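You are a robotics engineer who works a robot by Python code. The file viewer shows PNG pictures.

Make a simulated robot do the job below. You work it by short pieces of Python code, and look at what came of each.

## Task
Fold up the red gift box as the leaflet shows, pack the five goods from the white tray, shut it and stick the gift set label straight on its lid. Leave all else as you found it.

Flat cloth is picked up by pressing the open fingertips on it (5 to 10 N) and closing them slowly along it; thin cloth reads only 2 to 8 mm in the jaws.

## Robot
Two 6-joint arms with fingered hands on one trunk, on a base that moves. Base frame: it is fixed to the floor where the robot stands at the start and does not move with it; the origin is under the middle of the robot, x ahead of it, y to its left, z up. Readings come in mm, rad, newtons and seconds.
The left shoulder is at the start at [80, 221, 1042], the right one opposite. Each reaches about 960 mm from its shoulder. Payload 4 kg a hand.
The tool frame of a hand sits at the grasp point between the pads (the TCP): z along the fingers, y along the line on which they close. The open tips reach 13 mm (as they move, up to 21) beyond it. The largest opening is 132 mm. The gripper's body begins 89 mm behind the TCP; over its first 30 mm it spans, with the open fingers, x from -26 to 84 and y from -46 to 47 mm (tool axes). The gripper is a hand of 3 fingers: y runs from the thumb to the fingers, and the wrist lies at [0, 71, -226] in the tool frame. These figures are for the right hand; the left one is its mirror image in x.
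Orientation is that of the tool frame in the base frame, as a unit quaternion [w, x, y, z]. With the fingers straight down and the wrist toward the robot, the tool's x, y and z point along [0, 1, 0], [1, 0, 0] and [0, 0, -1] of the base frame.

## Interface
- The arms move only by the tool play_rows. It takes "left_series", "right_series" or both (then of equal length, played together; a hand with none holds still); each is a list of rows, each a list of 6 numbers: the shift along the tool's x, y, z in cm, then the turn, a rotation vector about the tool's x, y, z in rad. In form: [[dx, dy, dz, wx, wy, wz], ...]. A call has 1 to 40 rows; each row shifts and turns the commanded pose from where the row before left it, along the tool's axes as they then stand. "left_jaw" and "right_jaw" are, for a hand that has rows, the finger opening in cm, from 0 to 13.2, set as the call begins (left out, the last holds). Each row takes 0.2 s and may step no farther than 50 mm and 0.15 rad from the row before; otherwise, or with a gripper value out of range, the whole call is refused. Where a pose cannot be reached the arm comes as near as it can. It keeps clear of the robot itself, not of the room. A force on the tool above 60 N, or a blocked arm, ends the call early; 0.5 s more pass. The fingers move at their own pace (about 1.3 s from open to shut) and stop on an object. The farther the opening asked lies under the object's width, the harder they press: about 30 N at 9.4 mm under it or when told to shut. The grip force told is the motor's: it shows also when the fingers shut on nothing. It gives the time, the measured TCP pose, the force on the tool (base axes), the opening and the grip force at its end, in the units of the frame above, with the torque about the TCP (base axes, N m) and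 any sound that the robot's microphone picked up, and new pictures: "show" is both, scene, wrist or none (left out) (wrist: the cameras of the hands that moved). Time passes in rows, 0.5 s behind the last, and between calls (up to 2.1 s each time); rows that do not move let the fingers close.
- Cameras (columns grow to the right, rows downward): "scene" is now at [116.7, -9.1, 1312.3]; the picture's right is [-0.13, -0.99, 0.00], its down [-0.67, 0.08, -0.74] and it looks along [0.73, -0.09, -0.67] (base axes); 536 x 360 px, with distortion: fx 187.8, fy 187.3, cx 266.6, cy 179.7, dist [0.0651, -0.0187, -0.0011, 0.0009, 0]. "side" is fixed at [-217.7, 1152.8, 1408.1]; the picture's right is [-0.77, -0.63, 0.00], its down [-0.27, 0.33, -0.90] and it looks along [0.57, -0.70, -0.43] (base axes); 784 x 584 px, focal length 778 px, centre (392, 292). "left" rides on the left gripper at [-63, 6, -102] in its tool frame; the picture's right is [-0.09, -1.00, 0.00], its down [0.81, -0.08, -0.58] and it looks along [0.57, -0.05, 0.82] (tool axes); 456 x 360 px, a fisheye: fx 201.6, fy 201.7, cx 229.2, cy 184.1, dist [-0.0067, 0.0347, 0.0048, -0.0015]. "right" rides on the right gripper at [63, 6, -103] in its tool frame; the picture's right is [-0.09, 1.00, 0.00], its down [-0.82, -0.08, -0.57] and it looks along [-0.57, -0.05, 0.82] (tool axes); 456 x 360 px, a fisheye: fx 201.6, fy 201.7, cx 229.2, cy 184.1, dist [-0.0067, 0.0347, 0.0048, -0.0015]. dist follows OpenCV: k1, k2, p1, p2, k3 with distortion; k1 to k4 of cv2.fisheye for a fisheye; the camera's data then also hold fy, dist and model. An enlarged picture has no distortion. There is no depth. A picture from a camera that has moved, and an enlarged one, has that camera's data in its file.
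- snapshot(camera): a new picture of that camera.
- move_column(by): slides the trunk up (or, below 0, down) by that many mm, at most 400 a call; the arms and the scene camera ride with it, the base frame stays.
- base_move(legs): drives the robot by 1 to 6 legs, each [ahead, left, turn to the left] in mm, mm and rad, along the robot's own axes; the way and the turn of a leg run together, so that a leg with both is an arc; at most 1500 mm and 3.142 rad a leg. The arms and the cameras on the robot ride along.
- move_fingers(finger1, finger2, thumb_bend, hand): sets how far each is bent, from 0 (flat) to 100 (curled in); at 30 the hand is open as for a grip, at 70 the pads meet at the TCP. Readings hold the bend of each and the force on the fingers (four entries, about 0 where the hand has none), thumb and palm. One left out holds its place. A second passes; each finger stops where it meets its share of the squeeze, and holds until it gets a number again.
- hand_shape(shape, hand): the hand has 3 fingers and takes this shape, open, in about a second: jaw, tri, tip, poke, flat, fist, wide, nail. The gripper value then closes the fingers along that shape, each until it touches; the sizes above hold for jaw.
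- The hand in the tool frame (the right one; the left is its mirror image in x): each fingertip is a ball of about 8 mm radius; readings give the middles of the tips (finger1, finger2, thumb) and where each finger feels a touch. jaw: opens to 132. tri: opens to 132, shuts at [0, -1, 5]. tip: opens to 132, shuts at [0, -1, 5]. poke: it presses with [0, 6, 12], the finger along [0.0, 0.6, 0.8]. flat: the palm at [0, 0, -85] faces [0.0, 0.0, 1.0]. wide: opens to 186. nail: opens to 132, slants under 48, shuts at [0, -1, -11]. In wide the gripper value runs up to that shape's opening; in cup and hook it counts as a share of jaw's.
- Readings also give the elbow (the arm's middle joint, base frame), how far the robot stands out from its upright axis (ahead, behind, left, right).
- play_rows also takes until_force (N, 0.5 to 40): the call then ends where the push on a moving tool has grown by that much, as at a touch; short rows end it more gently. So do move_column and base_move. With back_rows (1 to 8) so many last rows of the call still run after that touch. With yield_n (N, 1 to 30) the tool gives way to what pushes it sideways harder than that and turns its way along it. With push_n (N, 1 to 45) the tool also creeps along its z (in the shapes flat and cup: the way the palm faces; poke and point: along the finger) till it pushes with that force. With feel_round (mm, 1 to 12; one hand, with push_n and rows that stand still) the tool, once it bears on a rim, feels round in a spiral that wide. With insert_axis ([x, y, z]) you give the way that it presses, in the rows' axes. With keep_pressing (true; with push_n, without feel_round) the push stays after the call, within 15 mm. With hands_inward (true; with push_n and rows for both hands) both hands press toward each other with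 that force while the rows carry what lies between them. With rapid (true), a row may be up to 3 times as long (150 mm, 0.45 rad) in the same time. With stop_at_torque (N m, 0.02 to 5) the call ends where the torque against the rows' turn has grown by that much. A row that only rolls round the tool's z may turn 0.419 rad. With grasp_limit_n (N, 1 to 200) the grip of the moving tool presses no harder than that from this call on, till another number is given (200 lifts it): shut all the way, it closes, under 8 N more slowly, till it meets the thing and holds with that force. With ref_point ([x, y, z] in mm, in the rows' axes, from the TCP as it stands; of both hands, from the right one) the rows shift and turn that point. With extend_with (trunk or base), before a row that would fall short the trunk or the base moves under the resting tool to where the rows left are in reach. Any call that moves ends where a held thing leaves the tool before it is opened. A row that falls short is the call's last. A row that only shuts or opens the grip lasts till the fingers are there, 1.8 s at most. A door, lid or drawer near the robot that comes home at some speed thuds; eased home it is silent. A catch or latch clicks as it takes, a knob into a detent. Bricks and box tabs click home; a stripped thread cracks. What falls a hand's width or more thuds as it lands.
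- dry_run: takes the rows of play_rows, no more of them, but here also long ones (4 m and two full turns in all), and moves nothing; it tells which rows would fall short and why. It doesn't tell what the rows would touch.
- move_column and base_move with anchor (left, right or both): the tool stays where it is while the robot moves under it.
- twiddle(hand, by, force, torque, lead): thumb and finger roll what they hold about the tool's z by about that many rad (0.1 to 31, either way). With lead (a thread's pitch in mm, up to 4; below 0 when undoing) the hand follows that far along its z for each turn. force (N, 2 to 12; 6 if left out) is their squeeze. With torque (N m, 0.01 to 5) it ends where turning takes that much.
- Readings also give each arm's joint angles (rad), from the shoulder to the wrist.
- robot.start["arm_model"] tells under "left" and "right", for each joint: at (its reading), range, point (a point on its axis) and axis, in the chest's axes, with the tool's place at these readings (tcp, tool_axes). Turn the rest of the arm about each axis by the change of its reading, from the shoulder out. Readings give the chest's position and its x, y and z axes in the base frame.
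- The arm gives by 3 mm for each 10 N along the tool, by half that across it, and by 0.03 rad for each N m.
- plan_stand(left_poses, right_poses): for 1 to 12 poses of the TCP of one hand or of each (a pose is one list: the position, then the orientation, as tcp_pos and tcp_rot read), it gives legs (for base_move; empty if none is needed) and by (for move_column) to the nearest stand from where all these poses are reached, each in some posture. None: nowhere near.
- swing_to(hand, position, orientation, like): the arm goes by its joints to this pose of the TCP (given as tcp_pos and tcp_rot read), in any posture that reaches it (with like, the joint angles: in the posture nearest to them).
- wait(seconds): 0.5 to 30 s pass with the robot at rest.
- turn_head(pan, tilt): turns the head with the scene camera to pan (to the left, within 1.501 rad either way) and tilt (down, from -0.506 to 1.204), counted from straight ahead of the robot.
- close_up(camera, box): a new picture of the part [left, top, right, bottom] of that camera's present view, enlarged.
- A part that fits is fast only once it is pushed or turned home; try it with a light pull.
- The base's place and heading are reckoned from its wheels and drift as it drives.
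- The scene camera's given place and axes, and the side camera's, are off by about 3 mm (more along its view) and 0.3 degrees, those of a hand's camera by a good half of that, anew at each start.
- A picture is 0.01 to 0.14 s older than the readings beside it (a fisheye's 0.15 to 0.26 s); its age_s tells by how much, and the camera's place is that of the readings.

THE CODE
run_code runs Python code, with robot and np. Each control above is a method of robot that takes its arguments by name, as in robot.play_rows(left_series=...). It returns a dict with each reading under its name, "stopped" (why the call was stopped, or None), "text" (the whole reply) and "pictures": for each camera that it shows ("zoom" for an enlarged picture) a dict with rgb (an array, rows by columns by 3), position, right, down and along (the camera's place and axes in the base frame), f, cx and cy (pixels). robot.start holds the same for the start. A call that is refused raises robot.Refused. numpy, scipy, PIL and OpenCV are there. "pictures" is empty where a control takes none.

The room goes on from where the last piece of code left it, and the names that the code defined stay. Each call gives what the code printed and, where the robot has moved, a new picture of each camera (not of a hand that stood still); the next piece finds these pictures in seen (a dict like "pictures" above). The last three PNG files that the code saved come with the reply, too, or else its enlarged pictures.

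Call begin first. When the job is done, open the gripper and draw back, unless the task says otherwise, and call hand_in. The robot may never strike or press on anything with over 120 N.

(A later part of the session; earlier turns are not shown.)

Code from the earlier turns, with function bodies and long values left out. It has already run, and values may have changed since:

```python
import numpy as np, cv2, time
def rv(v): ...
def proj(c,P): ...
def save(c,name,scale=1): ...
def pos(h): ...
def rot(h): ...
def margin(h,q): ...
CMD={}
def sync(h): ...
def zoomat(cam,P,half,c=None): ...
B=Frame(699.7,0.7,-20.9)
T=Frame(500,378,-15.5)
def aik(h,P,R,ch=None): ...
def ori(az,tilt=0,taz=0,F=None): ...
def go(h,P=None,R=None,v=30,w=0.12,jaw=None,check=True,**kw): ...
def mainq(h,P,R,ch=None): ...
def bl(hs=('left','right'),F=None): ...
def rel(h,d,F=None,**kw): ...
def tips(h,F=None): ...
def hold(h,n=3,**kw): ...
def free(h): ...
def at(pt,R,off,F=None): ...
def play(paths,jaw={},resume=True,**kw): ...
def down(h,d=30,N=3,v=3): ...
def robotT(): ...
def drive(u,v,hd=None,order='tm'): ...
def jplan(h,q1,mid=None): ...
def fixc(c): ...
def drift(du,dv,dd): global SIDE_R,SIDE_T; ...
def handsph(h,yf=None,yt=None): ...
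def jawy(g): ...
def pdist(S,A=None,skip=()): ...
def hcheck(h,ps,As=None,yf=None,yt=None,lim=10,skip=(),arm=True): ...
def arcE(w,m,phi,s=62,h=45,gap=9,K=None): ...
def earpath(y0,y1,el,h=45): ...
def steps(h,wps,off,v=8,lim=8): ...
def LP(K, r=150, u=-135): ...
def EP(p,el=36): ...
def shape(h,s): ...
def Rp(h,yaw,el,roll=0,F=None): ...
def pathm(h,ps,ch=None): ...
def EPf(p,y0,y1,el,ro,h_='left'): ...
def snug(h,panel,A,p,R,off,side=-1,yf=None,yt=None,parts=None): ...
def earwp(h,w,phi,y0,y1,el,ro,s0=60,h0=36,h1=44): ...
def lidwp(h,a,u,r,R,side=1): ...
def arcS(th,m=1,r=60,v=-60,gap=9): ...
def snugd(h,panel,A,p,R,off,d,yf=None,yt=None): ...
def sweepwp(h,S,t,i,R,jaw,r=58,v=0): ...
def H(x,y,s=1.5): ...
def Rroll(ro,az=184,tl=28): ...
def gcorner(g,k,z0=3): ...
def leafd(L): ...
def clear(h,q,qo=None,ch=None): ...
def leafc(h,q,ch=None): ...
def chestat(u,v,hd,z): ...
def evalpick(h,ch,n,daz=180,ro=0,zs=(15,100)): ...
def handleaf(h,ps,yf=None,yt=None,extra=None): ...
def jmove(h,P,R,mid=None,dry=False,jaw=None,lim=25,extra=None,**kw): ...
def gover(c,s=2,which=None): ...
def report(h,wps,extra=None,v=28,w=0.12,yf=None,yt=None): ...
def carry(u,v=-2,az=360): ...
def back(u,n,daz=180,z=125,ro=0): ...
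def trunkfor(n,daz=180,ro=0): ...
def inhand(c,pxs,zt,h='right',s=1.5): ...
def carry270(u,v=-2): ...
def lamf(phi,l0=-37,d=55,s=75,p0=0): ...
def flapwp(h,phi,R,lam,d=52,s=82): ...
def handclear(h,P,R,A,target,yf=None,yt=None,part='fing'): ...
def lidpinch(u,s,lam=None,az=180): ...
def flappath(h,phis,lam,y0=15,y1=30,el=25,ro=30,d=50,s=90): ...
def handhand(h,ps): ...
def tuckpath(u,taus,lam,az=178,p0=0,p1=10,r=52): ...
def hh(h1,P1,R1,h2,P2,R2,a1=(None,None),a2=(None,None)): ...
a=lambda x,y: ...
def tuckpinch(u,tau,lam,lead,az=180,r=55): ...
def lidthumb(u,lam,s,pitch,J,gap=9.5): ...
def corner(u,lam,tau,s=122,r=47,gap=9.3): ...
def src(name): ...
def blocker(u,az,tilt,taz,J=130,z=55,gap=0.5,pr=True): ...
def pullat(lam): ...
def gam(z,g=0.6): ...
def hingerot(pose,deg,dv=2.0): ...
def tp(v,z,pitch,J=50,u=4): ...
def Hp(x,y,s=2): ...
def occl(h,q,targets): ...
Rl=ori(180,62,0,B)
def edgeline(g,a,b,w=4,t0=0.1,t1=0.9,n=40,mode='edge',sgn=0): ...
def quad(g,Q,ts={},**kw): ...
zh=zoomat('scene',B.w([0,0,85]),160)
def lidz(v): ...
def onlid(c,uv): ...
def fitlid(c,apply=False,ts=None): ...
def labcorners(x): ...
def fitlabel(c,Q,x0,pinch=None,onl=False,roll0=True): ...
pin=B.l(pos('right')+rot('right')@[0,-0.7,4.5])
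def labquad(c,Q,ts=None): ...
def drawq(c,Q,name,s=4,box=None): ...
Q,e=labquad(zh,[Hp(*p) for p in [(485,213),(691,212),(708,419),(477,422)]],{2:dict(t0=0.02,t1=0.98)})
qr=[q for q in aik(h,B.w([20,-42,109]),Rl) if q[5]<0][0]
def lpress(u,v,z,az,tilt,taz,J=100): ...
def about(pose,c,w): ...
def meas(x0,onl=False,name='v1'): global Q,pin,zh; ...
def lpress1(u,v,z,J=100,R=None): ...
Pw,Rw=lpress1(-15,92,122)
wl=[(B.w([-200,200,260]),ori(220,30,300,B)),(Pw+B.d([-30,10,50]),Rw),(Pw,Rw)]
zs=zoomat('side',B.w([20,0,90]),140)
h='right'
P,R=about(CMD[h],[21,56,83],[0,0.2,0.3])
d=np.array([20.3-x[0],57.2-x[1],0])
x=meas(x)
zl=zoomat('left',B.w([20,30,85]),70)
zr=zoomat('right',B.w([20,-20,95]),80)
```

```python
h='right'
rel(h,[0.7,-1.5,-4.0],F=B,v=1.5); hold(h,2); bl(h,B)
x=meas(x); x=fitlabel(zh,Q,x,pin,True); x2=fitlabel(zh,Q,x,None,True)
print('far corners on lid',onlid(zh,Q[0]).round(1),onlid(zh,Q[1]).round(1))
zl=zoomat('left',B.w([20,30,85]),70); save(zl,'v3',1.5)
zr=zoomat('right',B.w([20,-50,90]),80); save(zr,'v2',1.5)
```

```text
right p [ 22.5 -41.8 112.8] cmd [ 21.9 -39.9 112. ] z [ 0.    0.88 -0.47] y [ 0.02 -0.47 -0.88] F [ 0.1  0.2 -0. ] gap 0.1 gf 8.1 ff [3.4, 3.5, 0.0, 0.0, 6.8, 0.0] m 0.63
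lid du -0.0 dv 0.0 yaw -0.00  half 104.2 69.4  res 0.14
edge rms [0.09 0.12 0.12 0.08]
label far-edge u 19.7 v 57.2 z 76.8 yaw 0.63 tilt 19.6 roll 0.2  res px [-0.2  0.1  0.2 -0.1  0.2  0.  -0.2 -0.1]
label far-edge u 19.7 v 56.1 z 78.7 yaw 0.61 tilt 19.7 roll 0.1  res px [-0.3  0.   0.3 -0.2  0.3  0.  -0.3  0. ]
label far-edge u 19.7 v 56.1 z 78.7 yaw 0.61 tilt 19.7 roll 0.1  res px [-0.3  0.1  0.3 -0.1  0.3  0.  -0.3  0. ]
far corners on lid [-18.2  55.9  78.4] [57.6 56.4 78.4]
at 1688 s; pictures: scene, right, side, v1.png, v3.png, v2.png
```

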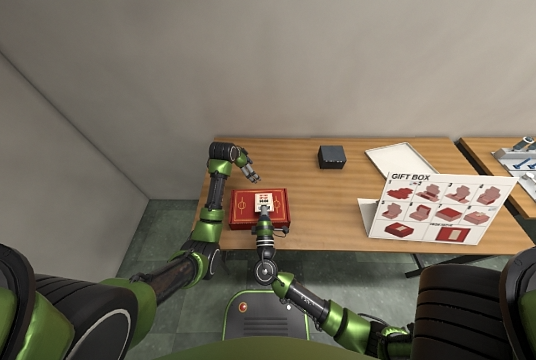

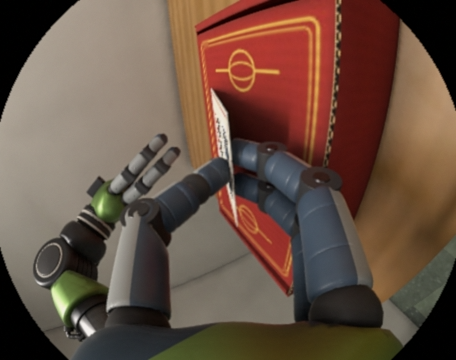

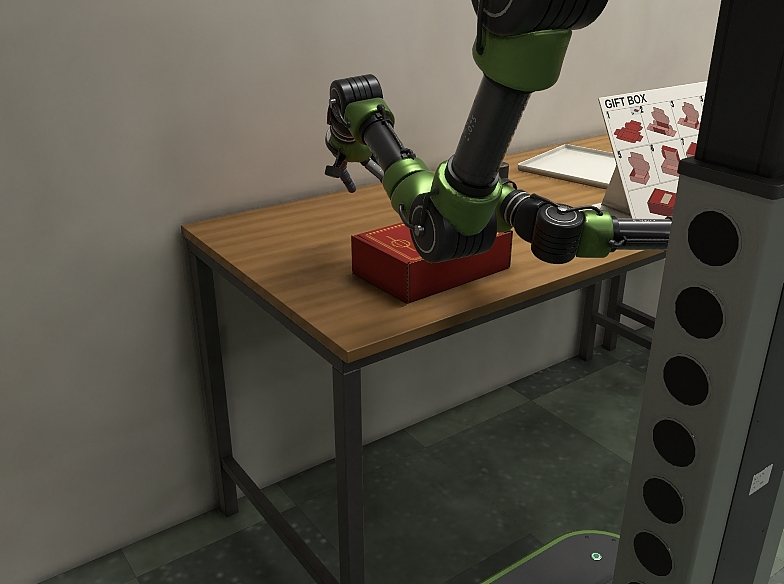

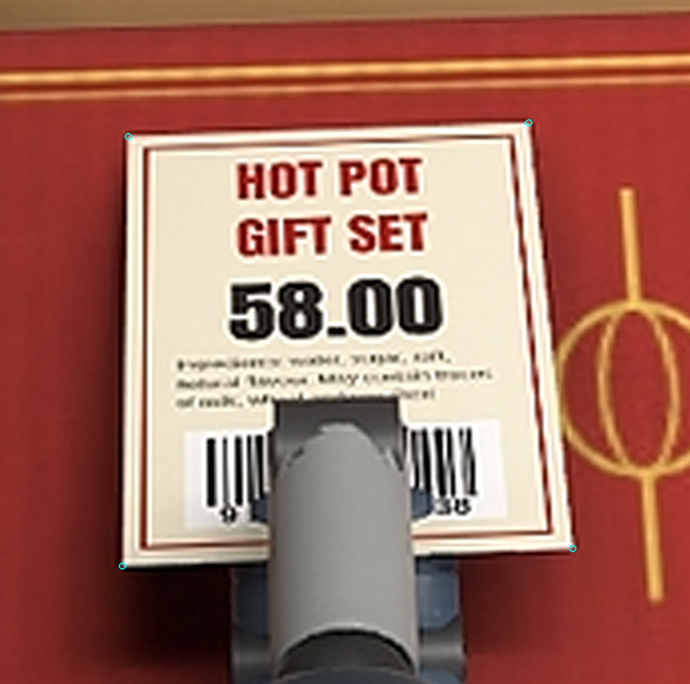

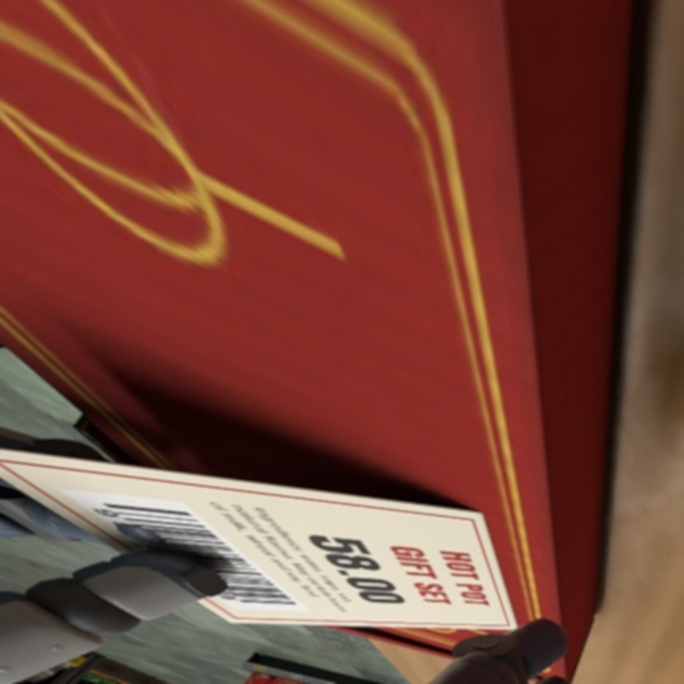

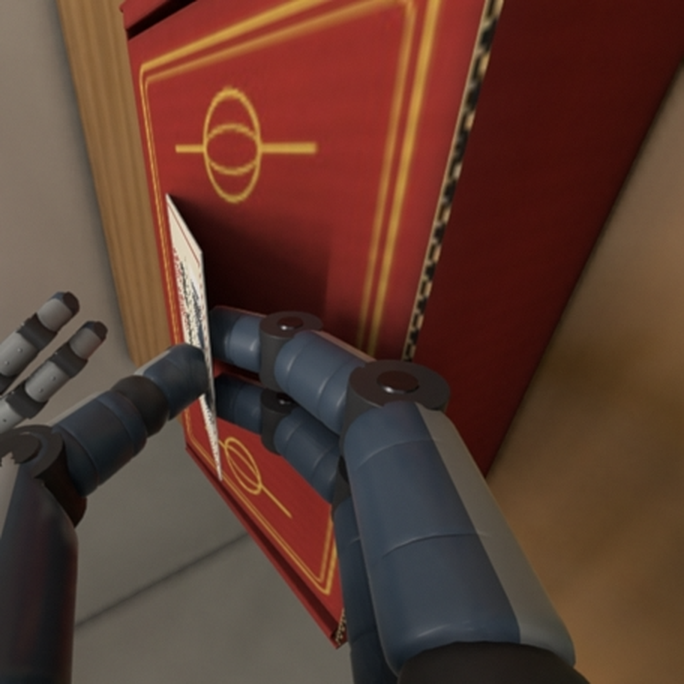

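```python
h='right'
P,R=about(CMD[h],[20,10,95],[0,0,-0.5])
go(h,[(P+B.d([-0.2,1.0,0]),R)],v=1); hold(h,2); bl(h,B)
x=meas(x,True); print('far corners on lid',onlid(zh,Q[0]).round(1),onlid(zh,Q[1]).round(1))
```

```text
right p [ 22.6 -41.9 113.3] cmd [ 21.3 -38.9 112. ] z [ 0.01  0.88 -0.47] y [ 0.01 -0.47 -0.88] F [ 0.3 -0.   0.1] gap 0.1 gf 8.0 ff [3.4, 3.4, 0.0, 0.1, 6.9, 0.1] m 0.64
lid du -0.0 dv 0.0 yaw 0.00  half 104.2 69.4  res 0.15
edge rms [0.08 0.12 0.14 0.11]
label far-edge u 19.9 v 55.8 z 78.6 yaw 0.59 tilt 20.0 roll 0.2  res px [-0.2  0.1  0.3 -0.2  0.3  0.  -0.4  0. ]
far corners on lid [-18.1  55.8  78.4] [57.8 56.1 78.4]
at 1689 s; pictures: scene, side, v1.png
```

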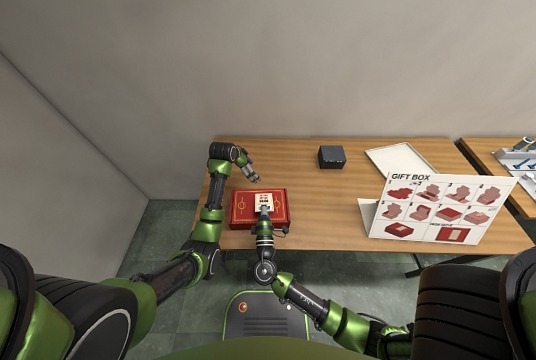

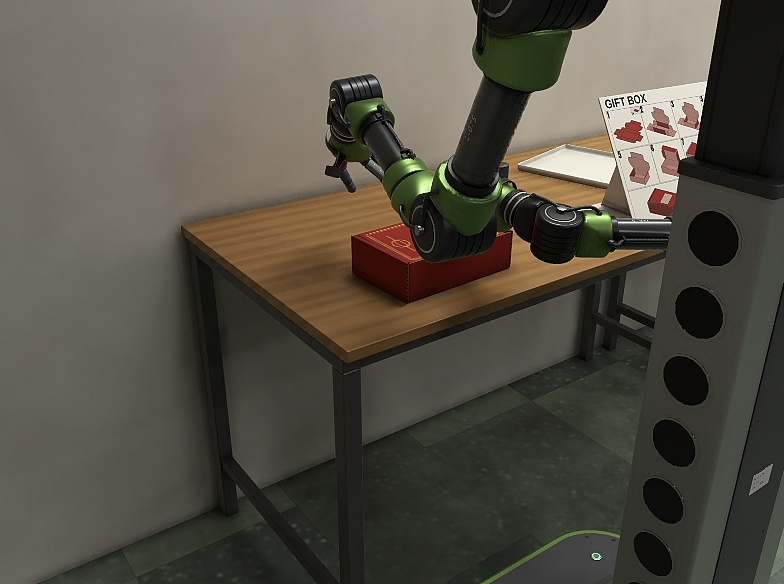

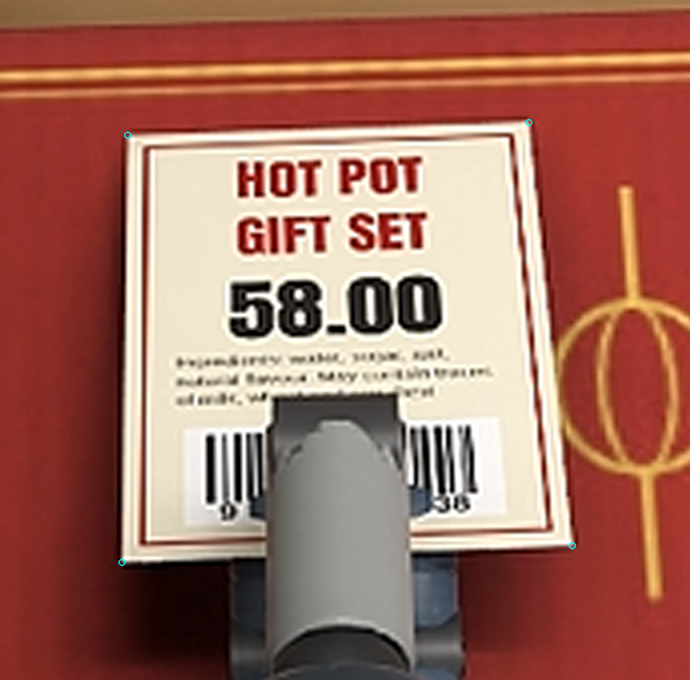

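```python
h='right'
P,R=about(CMD[h],[20,30,90],[0,0,-0.35])
go(h,[(P+B.d([-0.2,0.9,0]),R)],v=1); hold(h,2); bl(h,B)
x=meas(x,True); print('far corners on lid',onlid(zh,Q[0]).round(1),onlid(zh,Q[1]).round(1))
h='left'
wl=[lpress1(10,62,112),lpress1(22,49,100)]
report(h,wl+[lpress1(22,49,88)],yf=jawy(100)[0],yt=jawy(100)[1])
free(h); go(h,wl,v=8); hold(h,2); bl(F=B); print(tips(h,B).round(1))
zl=zoomat('left',B.w([20,40,85]),60); save(zl,'v3',1.5)
zh=zoomat('scene',B.w([0,0,85]),160); save(zh,'v2',2)
```

```text
right p [ 22.6 -40.5 111.2] cmd [ 20.7 -38.1 112. ] z [ 0.01  0.88 -0.47] y [ 0.01 -0.47 -0.88] F [-0.   0.4 -0.1] gap 0.1 gf 8.3 ff [3.4, 3.3, 0.0, 0.1, 6.9, 0.0] m 0.65
lid du 0.0 dv 0.0 yaw -0.00  half 104.2 69.4  res 0.15
edge rms [0.13 0.14 0.13 0.13]
label far-edge u 20.9 v 58.0 z 78.7 yaw 0.09 tilt 19.2 roll 0.2  res px [-0.2 -0.   0.3 -0.1  0.3  0.  -0.4  0.1]
far corners on lid [-17.   58.1  78.5] [58.8 58.  78.5]
  near: {'K': (25, 'fingtip', 3), 'lid': (2, 'fingtip', 3)}
4 {'e': 0.0, 'm': 0.55, 'jump': 0.04, 'arm': 51, 'room': 140, 'q': array([-0.24,  0.23,  0.  ,  1.75,  0.03, -1.21, -2.4 ])} hand-leaf 424 good-box 999
left p [ 16.2 108.3 105.4] cmd [ 15.  107.3 105.2] z [ 0.49  0.05 -0.87] y [ 0.26 -0.96  0.09] F [ 0.  -0.2 -0.2] gap 99.6 gf 0.0 ff [0.0, 0.0, 0.0, 0.0, 0.1, 0.0] m 0.61
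right p [ 22.6 -40.5 111.2] cmd [ 20.7 -38.1 112. ] z [ 0.01  0.88 -0.47] y [ 0.01 -0.47 -0.88] F [ 0.1 -0.1  0.2] gap 0.1 gf 7.6 ff [3.4, 3.4, 0.0, 0.0, 6.9, 0.0] m 0.65
[[ 23.4  49.1 100.4]
 [ 44.   55.7 111.9]
 [  3.6 165.2  96.2]]
at 1693 s; pictures: scene, left, side, v1.png, v3.png, v2.png
```

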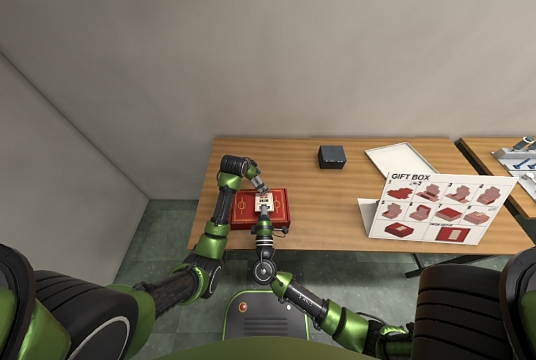

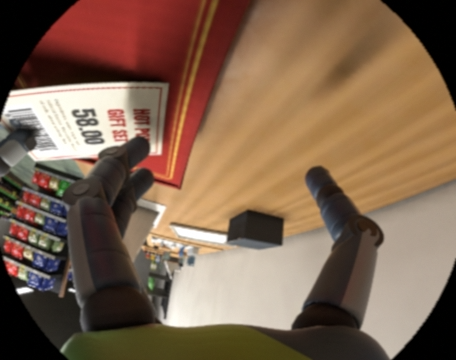

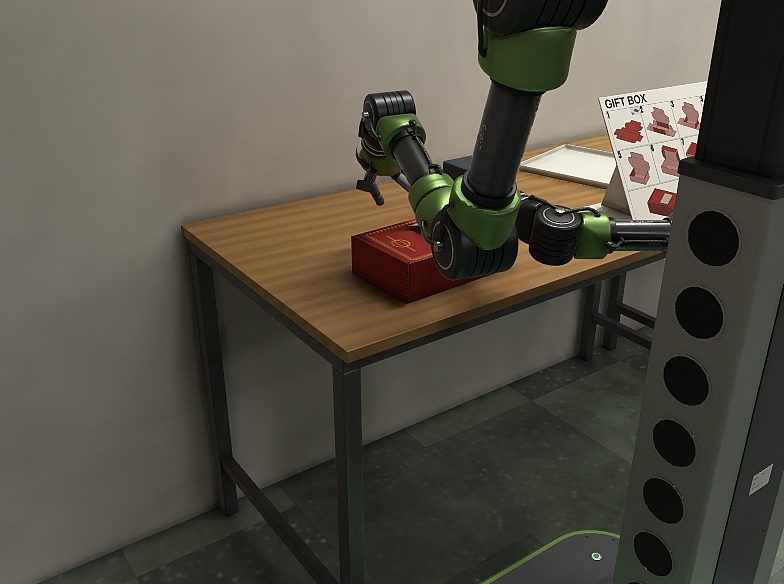

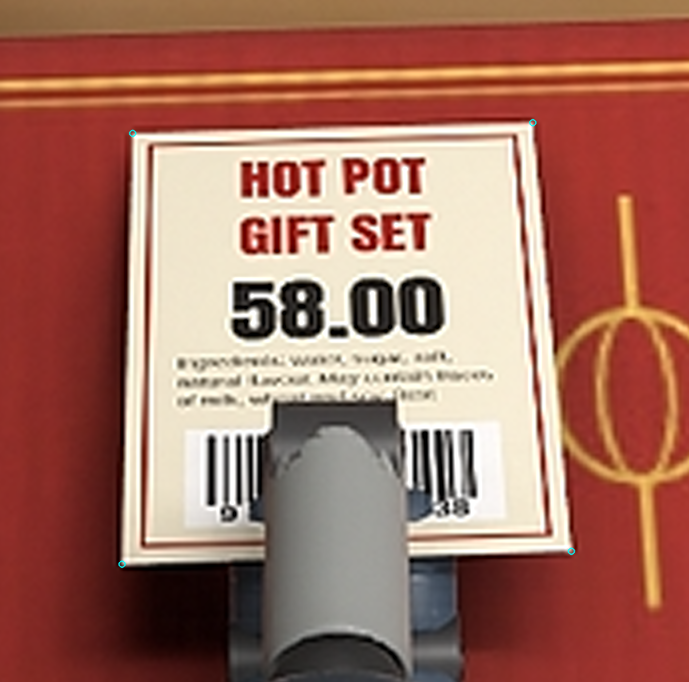

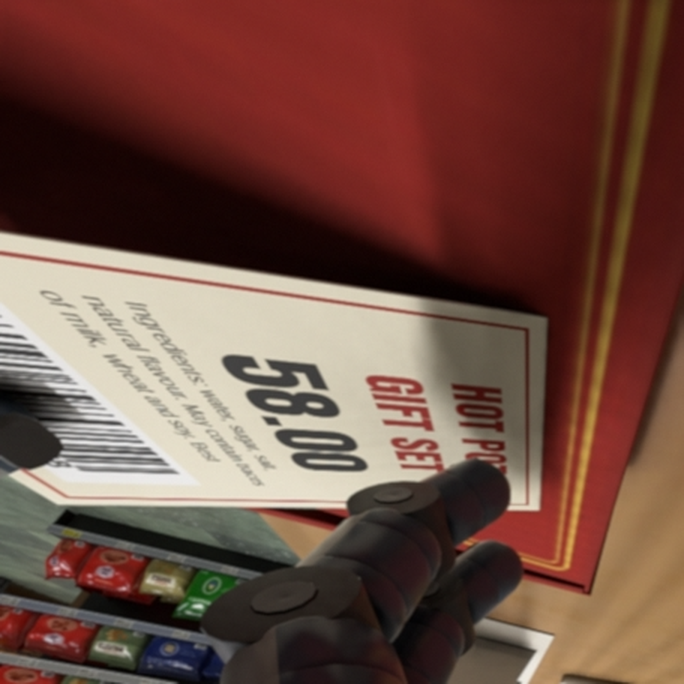

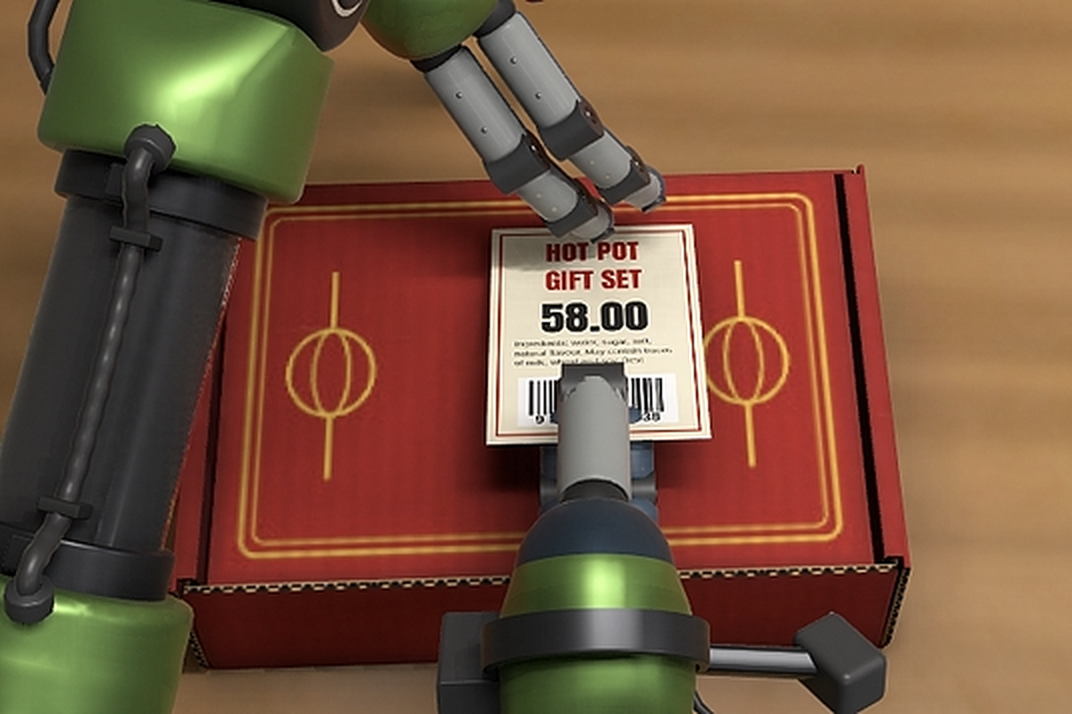

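```python
h='left'
rel(h,[-2.5,3.5,-4],F=B,v=2)
r=rel(h,[0,0,-12],F=B,v=1,until_force=1.2); bl(F=B); print(tips(h,B).round(1))
ax=(rot(h).T@np.array([0,0,-1.])).tolist()
try:
    r=play({h:[CMD[h]]*6},push_n=3.0,keep_pressing=True,insert_axis=ax); sync(h)
except robot.Refused as e: print('refused',e)
bl(F=B); print(tips(h,B).round(1))
zh=zoomat('scene',B.w([0,0,85]),160); save(zh,'v2',2)
zl=zoomat('left',B.w([20,40,85]),60); save(zl,'v3',1.5)
```

```text
stopped: stopped in row 7 (left hand): the force on the tool changed by as much as was asked; the commanded pose now li
left p [ 12.9 110.8  94.9] cmd [ 12.9 110.8  94.9] z [ 0.49  0.05 -0.87] y [ 0.26 -0.96  0.09] F [ 0.3  0.3 -0.4] gap 99.7 gf 0.0 ff [0.1, 0.1, 0.1, 0.1, 0.0, 0.0] m 0.6
right p [ 22.6 -40.5 111.2] cmd [ 20.7 -38.1 112. ] z [ 0.01  0.88 -0.47] y [ 0.01 -0.47 -0.88] F [-0.6  0.4 -0.3] gap 0.1 gf 8.0 ff [3.4, 3.2, 0.0, 0.0, 6.8, 0.0] m 0.65
[[ 20.3  51.6  89.9]
 [ 40.8  58.3 101.5]
 [  0.3 167.7  85.7]]
left p [ 12.9 110.7  95.1] cmd [ 12.9 110.7  95.1] z [ 0.5   0.05 -0.87] y [ 0.25 -0.96  0.09] F [-0.3  0.6  2.9] gap 100.6 gf 0.1 ff [3.1, 0.0, 0.0, 0.1, 0.0, 0.1] m 0.6
right p [ 22.6 -40.6 111.2] cmd [ 20.7 -38.1 112. ] z [ 0.01  0.88 -0.47] y [ 0.01 -0.47 -0.88] F [-0.1 -0.2 -0.4] gap 0.1 gf 7.8 ff [3.7, 3.3, 0.0, 0.0, 6.7, 0.0] m 0.65
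[[ 21.3  52.1  89.7]
 [ 40.6  58.1 101.6]
 [  0.3 167.6  86. ]]
at 1697 s; pictures: scene, left, side, v2.png, v3.png
```

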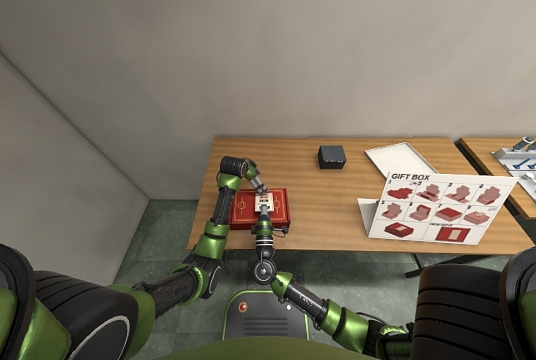

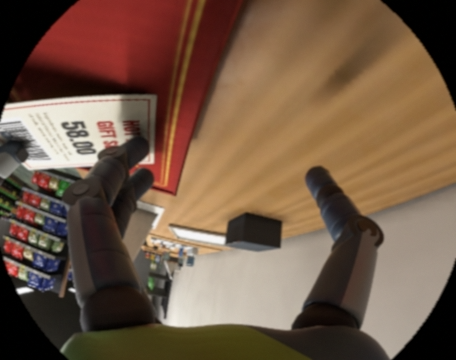

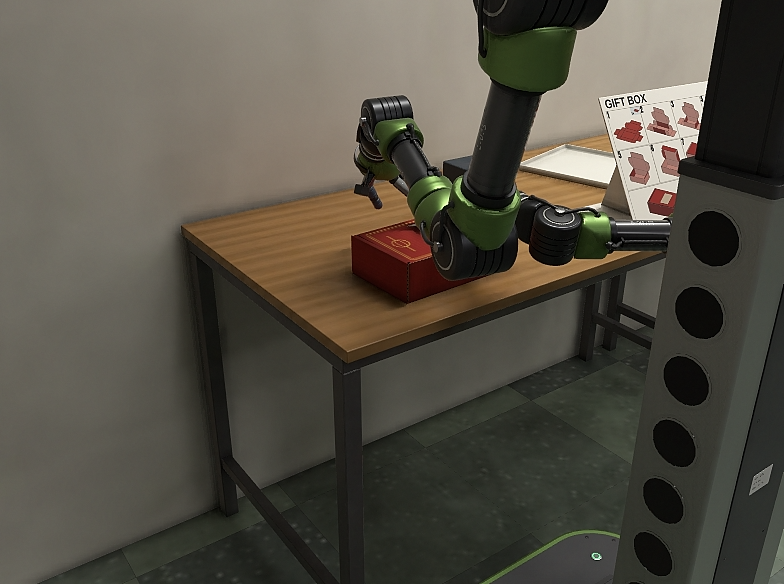

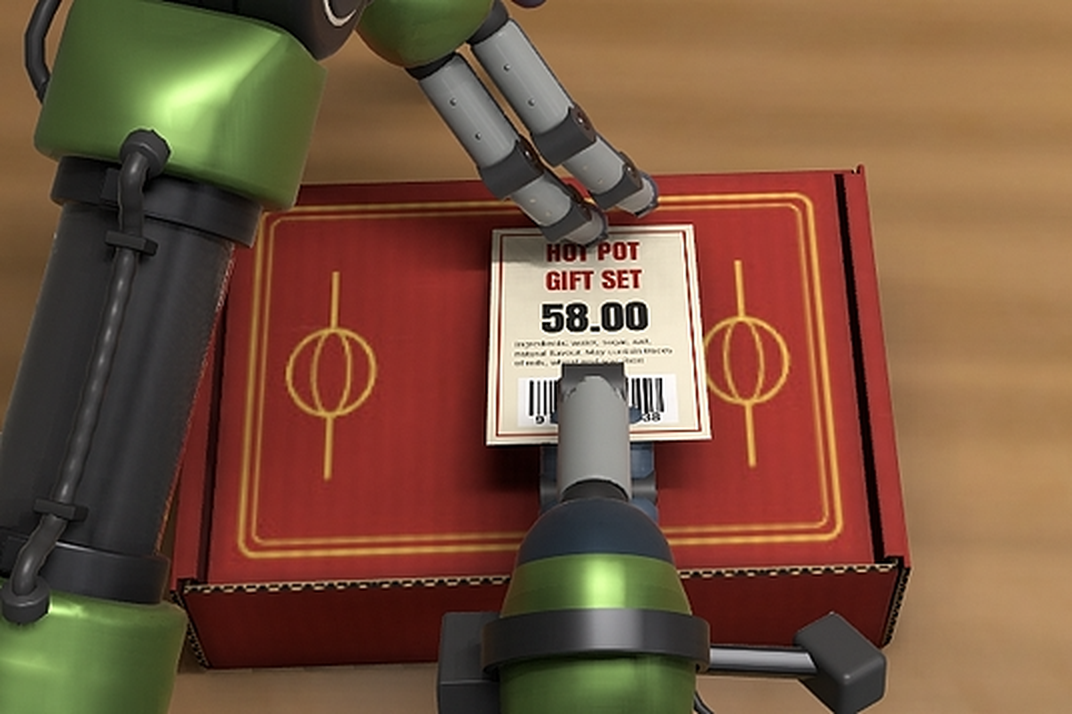

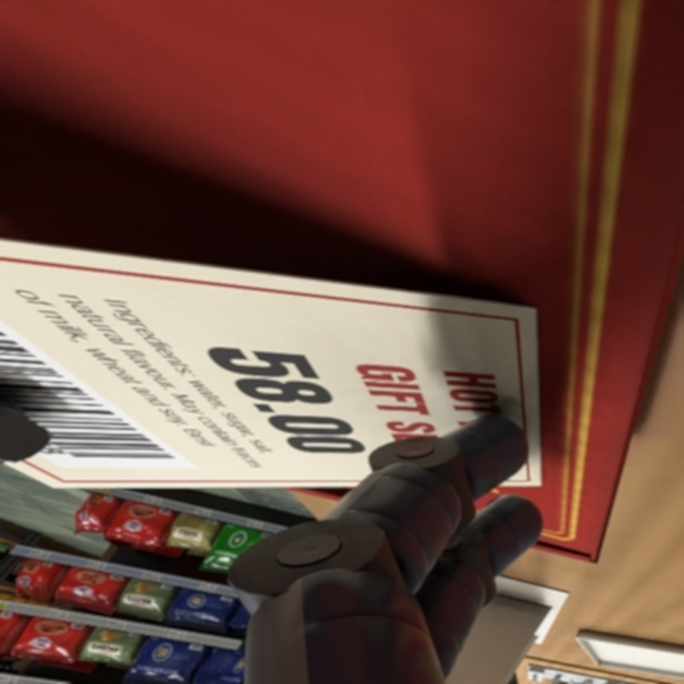

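```python
h='right'
go(h,[(CMD[h][0]+B.d([0,0,1.5]),CMD[h][1])],v=1,jaw=9,check=False); hold(h,3); bl(F=B); print(tips(h,B).round(1))
z1=zoomat('right',B.w([20,-30,90]),70)
rel(h,[0,-10,1],F=B,v=2); hold(h,1); bl(F=B)
z2=zoomat('right',B.w([20,-30,90]),70)
rel(h,[0,-18,2],F=B,v=2); hold(h,3); bl(F=B)
z3=zoomat('right',B.w([20,-30,90]),70)
save(np.hstack([z1['rgb'],z2['rgb'],z3['rgb']]),'v1')
zh=zoomat('scene',B.w([0,0,85]),160); save(zh,'v2',2)
zl=zoomat('left',B.w([20,20,80]),70); save(zl,'v3',1.5)
```

```text
left p [ 11.4 112.3  94.5] cmd [ 12.9 110.7  95.1] z [ 0.5   0.05 -0.87] y [ 0.26 -0.96  0.09] F [-0.1  0.6  3.8] gap 100.3 gf 0.1 ff [3.6, 0.0, 0.0, 0.1, 0.0, 0.0] m 0.6
right p [ 22.6 -42.1 114.8] cmd [ 20.7 -38.1 113.5] z [ 0.01  0.88 -0.47] y [ 0.01 -0.47 -0.88] F [ 0.5 -0.  -0.5] gap 6.9 gf 0.0 ff [0.2, 0.2, 0.0, 0.1, 0.1, 0.0] m 0.64
[[ 34.5 -41.7 102.9]
 [ 10.7 -42.2 103.1]
 [ 22.9 -34.  123.4]]
left p [ 11.4 112.2  94.5] cmd [ 12.9 110.7  95.1] z [ 0.5   0.05 -0.87] y [ 0.26 -0.96  0.09] F [-0.3  0.2  2.1] gap 100.1 gf 0.0 ff [2.9, 0.0, 0.0, 0.0, 0.0, 0.0] m 0.6
right p [ 22.  -50.2 114.2] cmd [ 20.7 -48.1 114.5] z [ 0.01  0.88 -0.47] y [ 0.01 -0.47 -0.88] F [-0.2 -0.3 -0.7] gap 6.9 gf 0.1 ff [0.3, 0.1, 0.1, 0.1, 0.0, 0.1] m 0.63
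left p [ 13.  110.8  90.9] cmd [ 12.9 110.7  95.1] z [ 0.5   0.05 -0.87] y [ 0.26 -0.96  0.09] F [-0.1  0.4  2.6] gap 99.8 gf 0.1 ff [2.9, 0.0, 0.0, 0.0, 0.0, 0.0] m 0.6
right p [ 21.4 -69.2 116.2] cmd [ 20.7 -66.1 116.5] z [ 0.01  0.88 -0.47] y [ 0.01 -0.47 -0.88] F [-0.   0.3 -0.1] gap 7.1 gf 0.2 ff [0.0, 0.0, 0.1, 0.0, 0.0, 0.0] m 0.61
at 1704 s; pictures: scene, right, left, side, v1.png, v2.png, v3.png
```

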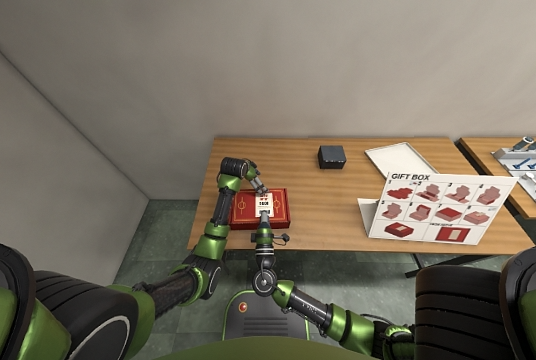

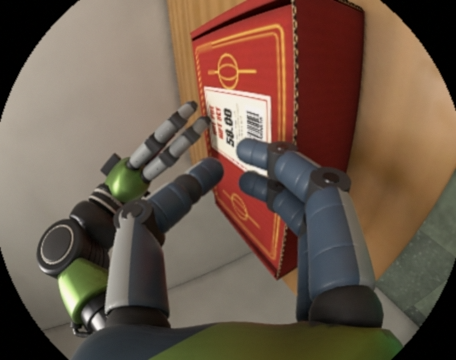

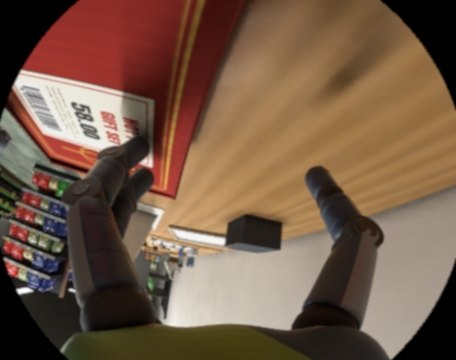

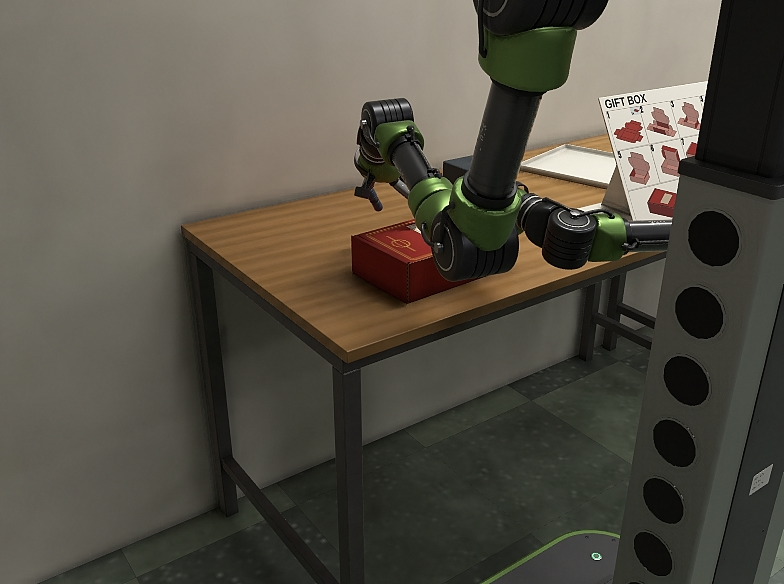

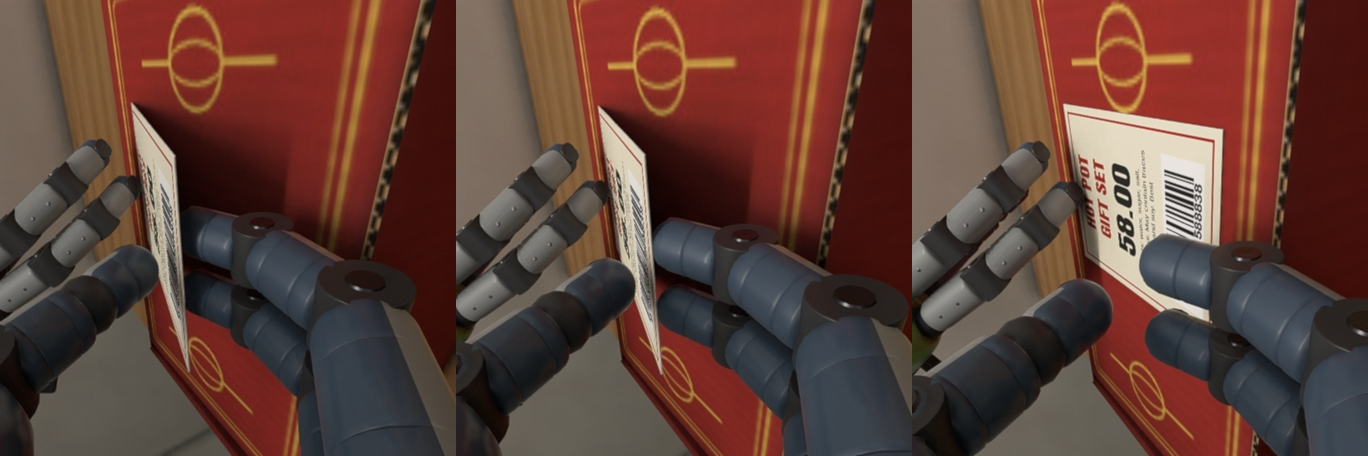

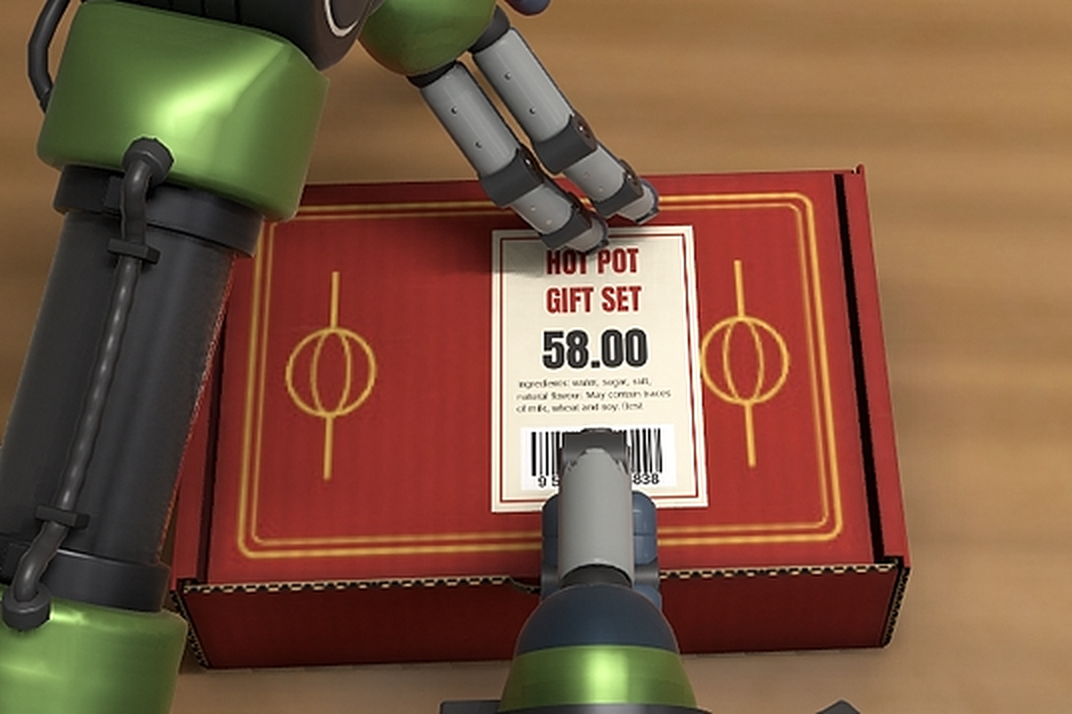

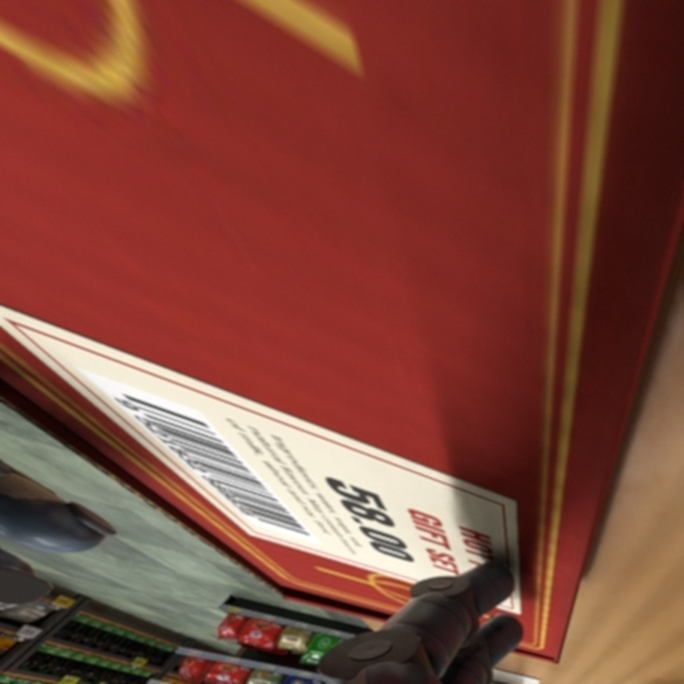

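```python
h='right'; free(h); go(h,[(B.w([40,-120,150]),Rl)],v=12)
h='left'; sync(h); ax=(rot(h).T@np.array([0,0,-1.])).tolist()
r=play({h:[CMD[h]]*8},push_n=6.0,insert_axis=ax); sync(h); bl(h,B); print(tips(h,B).round(1))
for l in r['text'].split('\n'):
    if 'ound' in l: print(l)
rel(h,[0,0,12],F=B,v=3); rel(h,[-10,5,30],F=B,v=10)
go(h,[(B.w([-180,170,230]),ori(220,30,300,B))],v=22)
def labflat(name='v2'):
    global zh,Q
    zh=zoomat('scene',B.w([0,0,80]),160); fitlid(zh,True)
    Q=np.array([proj(zh,B.w([u,v,lidz(v)])) for u,v in [(-17.3,58),(58.9,58),(58.9,-56.3),(-17.3,-56.3)]])
    Q,e=labquad(zh,Q); C=np.array([onlid(zh,p) for p in Q]); d=(C[0]+C[1]-C[2]-C[3])/2; w=(C[1]+C[2]-C[0]-C[3])/2
    print('corners',C[:,:2].round(1).tolist(),'centre',C.mean(0)[:2].round(1),'yaw %.2f %.2f'%(np.degrees(np.arctan2(-d[0],d[1])),np.degrees(np.arctan2(w[1],w[0]))),e); save(zh,name,2); return C
C0=labflat()
for p in [(20,35),(20,0),(20,-35)]:
    q=[q for q in aik('right',B.w([*p,90]),ori(180,0,0,B))]; print([ (k.round(2),round(margin('right',k),2)) for k in q])
```

```text
left p [ 13.2 110.7  90.2] cmd [ 13.2 110.7  90.2] z [ 0.5   0.05 -0.87] y [ 0.25 -0.96  0.09] F [-0.3  0.5  5.2] gap 100.0 gf 0.1 ff [5.5, 0.0, 0.0, 0.0, 0.1, 0.0] m 0.6
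[[ 20.5  52.1  85.4]
 [ 40.9  58.1  97. ]
 [  0.7 167.6  80.9]]
lid du -0.0 dv -0.0 yaw -0.01  half 104.3 69.4  res 0.16
corners [[-16.8, 57.6], [59.0, 57.3], [58.7, -56.5], [-17.1, -56.2]] centre [21.   0.5] yaw -0.18 -0.20 [0.14 0.12 0.14 0.02]
[(array([-0.55,  0.23,  0.  ,  1.81,  2.81,  1.42,  0.46]), 0.05), (array([-0.55,  0.23,  0.  ,  1.81, -0.33, -1.42, -2.68]), 0.32)]
[(array([-0.6 ,  0.15,  0.  ,  1.91,  2.79,  1.46,  0.49]), 0.07), (array([-0.6 ,  0.15,  0.  ,  1.91, -0.35, -1.46, -2.65]), 0.35)]
[(array([-0.64,  0.08,  0.  ,  2.01,  2.76,  1.49,  0.52]), 0.1), (array([-0.64,  0.08,  0.  ,  2.01, -0.38, -1.49, -2.62]), 0.38)]
at 1713 s; pictures: scene, right, left, side, v2.png
```

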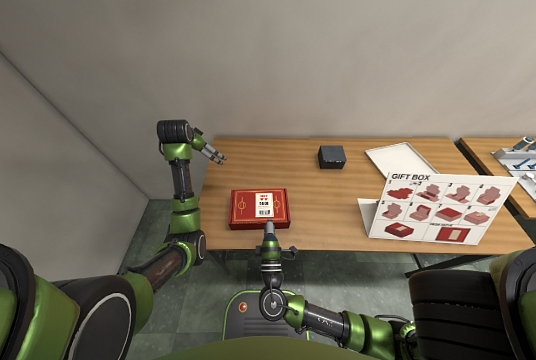

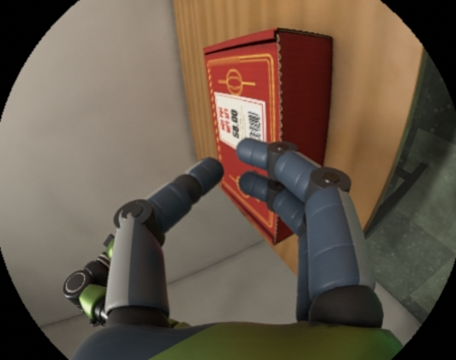

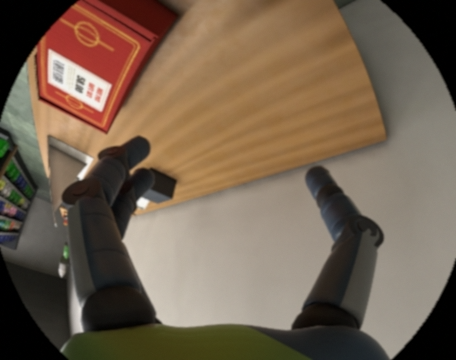

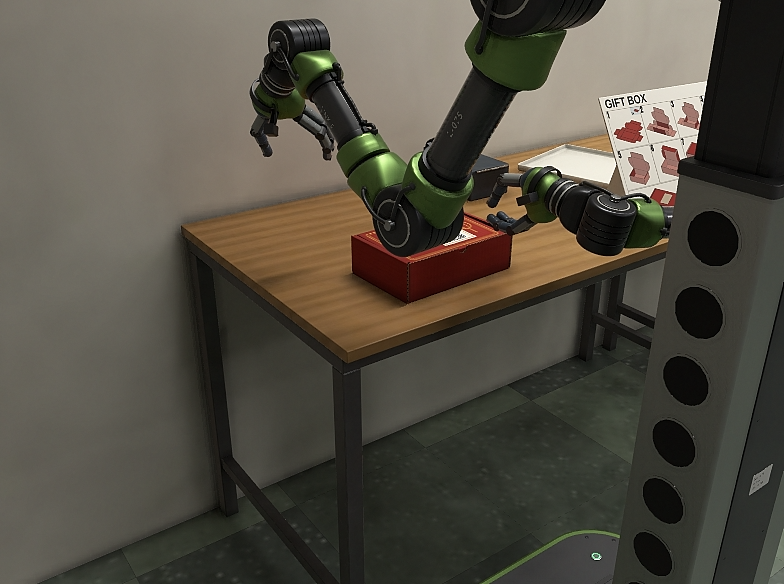

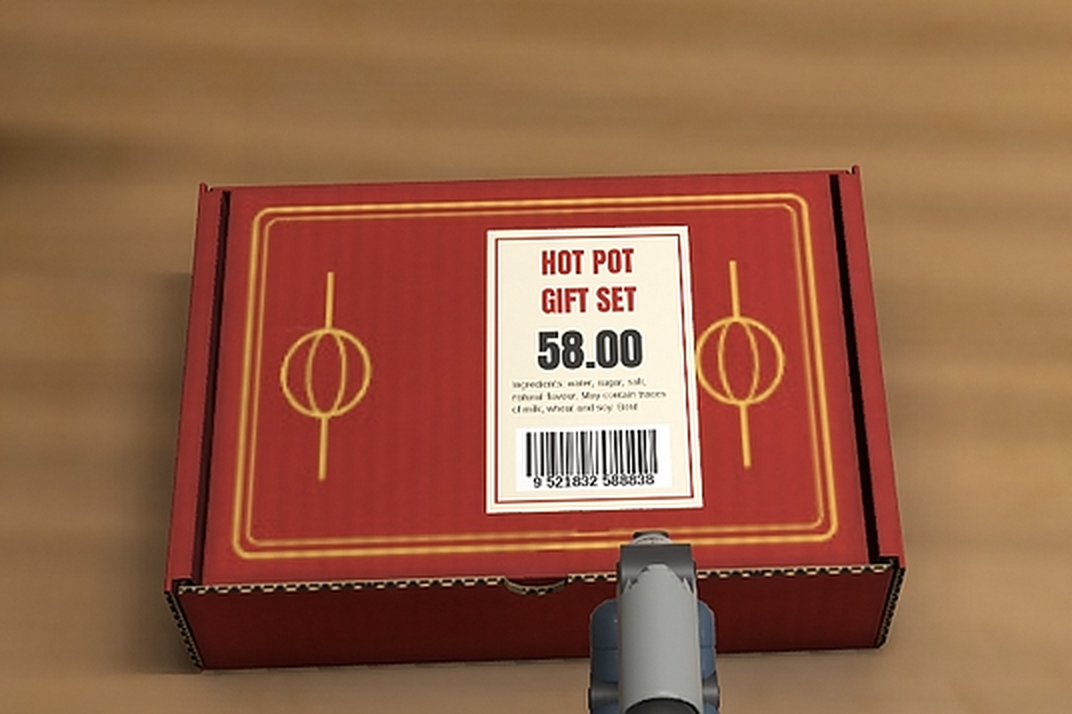

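```python
free('left'); go('left',[(T.w([-40,410,340]),ori(240,30,330))])
h='right'; Rd=ori(180,0,0,B)
wr=[(B.w([30,-80,170]),ori(180,35,0,B)),(B.w([21,0,130]),Rd),(B.w([21,0,97]),Rd)]
report(h,wr,yf=17.5,yt=-19)
free(h); go(h,wr,v=20,jaw=20); hold(h,2)
zs0=zoomat('side',B.w([40,-30,70]),140)
r=down(h,15,1.5,1.5); bl(h,B); print(tips(h,B).round(1))
for N in (3,5,7):
    r=play({h:[CMD[h]]*6},push_n=float(N)); sync(h); bl(h,B); print('  tips z',tips(h,B)[:,2].round(1))
    if tips(h,B)[:,2].min()<78: break
zs=zoomat('side',B.w([40,-30,70]),140); save(np.vstack([gam(zs0)[100:500],gam(zs)[100:500]]),'v1')
```

```text
near: {'lid': (7, 'fingtip', 11)}
12 {'e': 0.0, 'm': 0.23, 'jump': 0.2, 'arm': 159, 'room': 163, 'q': array([-0.59,  0.16,  0.  ,  1.93, -0.35, -1.48, -2.66])} hand-leaf 353 good-box 999
stopped: stopped in row 7 (right hand): the force on the tool changed by as much as was asked; the commanded pose now l
right p [22.4 -0.6 92. ] cmd [22.4 -0.6 92. ] z [-0.  0. -1.] y [ 0. -1. -0.] F [-0.1 -0.5 -0.1] gap 19.6 gf 0.1 ff [0.1, 0.1, 0.1, 0.0, 0.0, 0.0] m 0.35
[[ 34.4 -18.3  86.7]
 [  9.7 -18.8  86.3]
 [ 22.4  18.3  87.8]]
right p [21.5  0.6 90.5] cmd [21.5  0.6 90.5] z [-0.    0.01 -1.  ] y [-0.   -1.   -0.01] F [0.1 0.5 2.9] gap 18.3 gf 0.1 ff [0.0, 0.0, 0.0, 0.0, 3.5, 0.1] m 0.35
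  tips z [85.1 84.7 86.4]
right p [21.5  0.7 90.2] cmd [21.5  0.7 90.2] z [-0.    0.01 -1.  ] y [-0.   -1.   -0.01] F [ 0.1 -0.4  4.7] gap 19.4 gf 0.0 ff [0.0, 0.1, 0.0, 0.0, 4.9, 0.1] m 0.35
  tips z [84.8 84.4 86.1]
right p [21.4  0.7 90.1] cmd [21.4  0.7 90.1] z [-0.    0.01 -1.  ] y [-0.   -1.   -0.01] F [ 0.8 -1.2  6.5] gap 19.5 gf 0.2 ff [0.1, 0.0, 0.0, 0.0, 8.6, 0.0] m 0.35
  tips z [84.7 84.2 86. ]
at 1726 s; pictures: scene, right, left, side, v1.png
```

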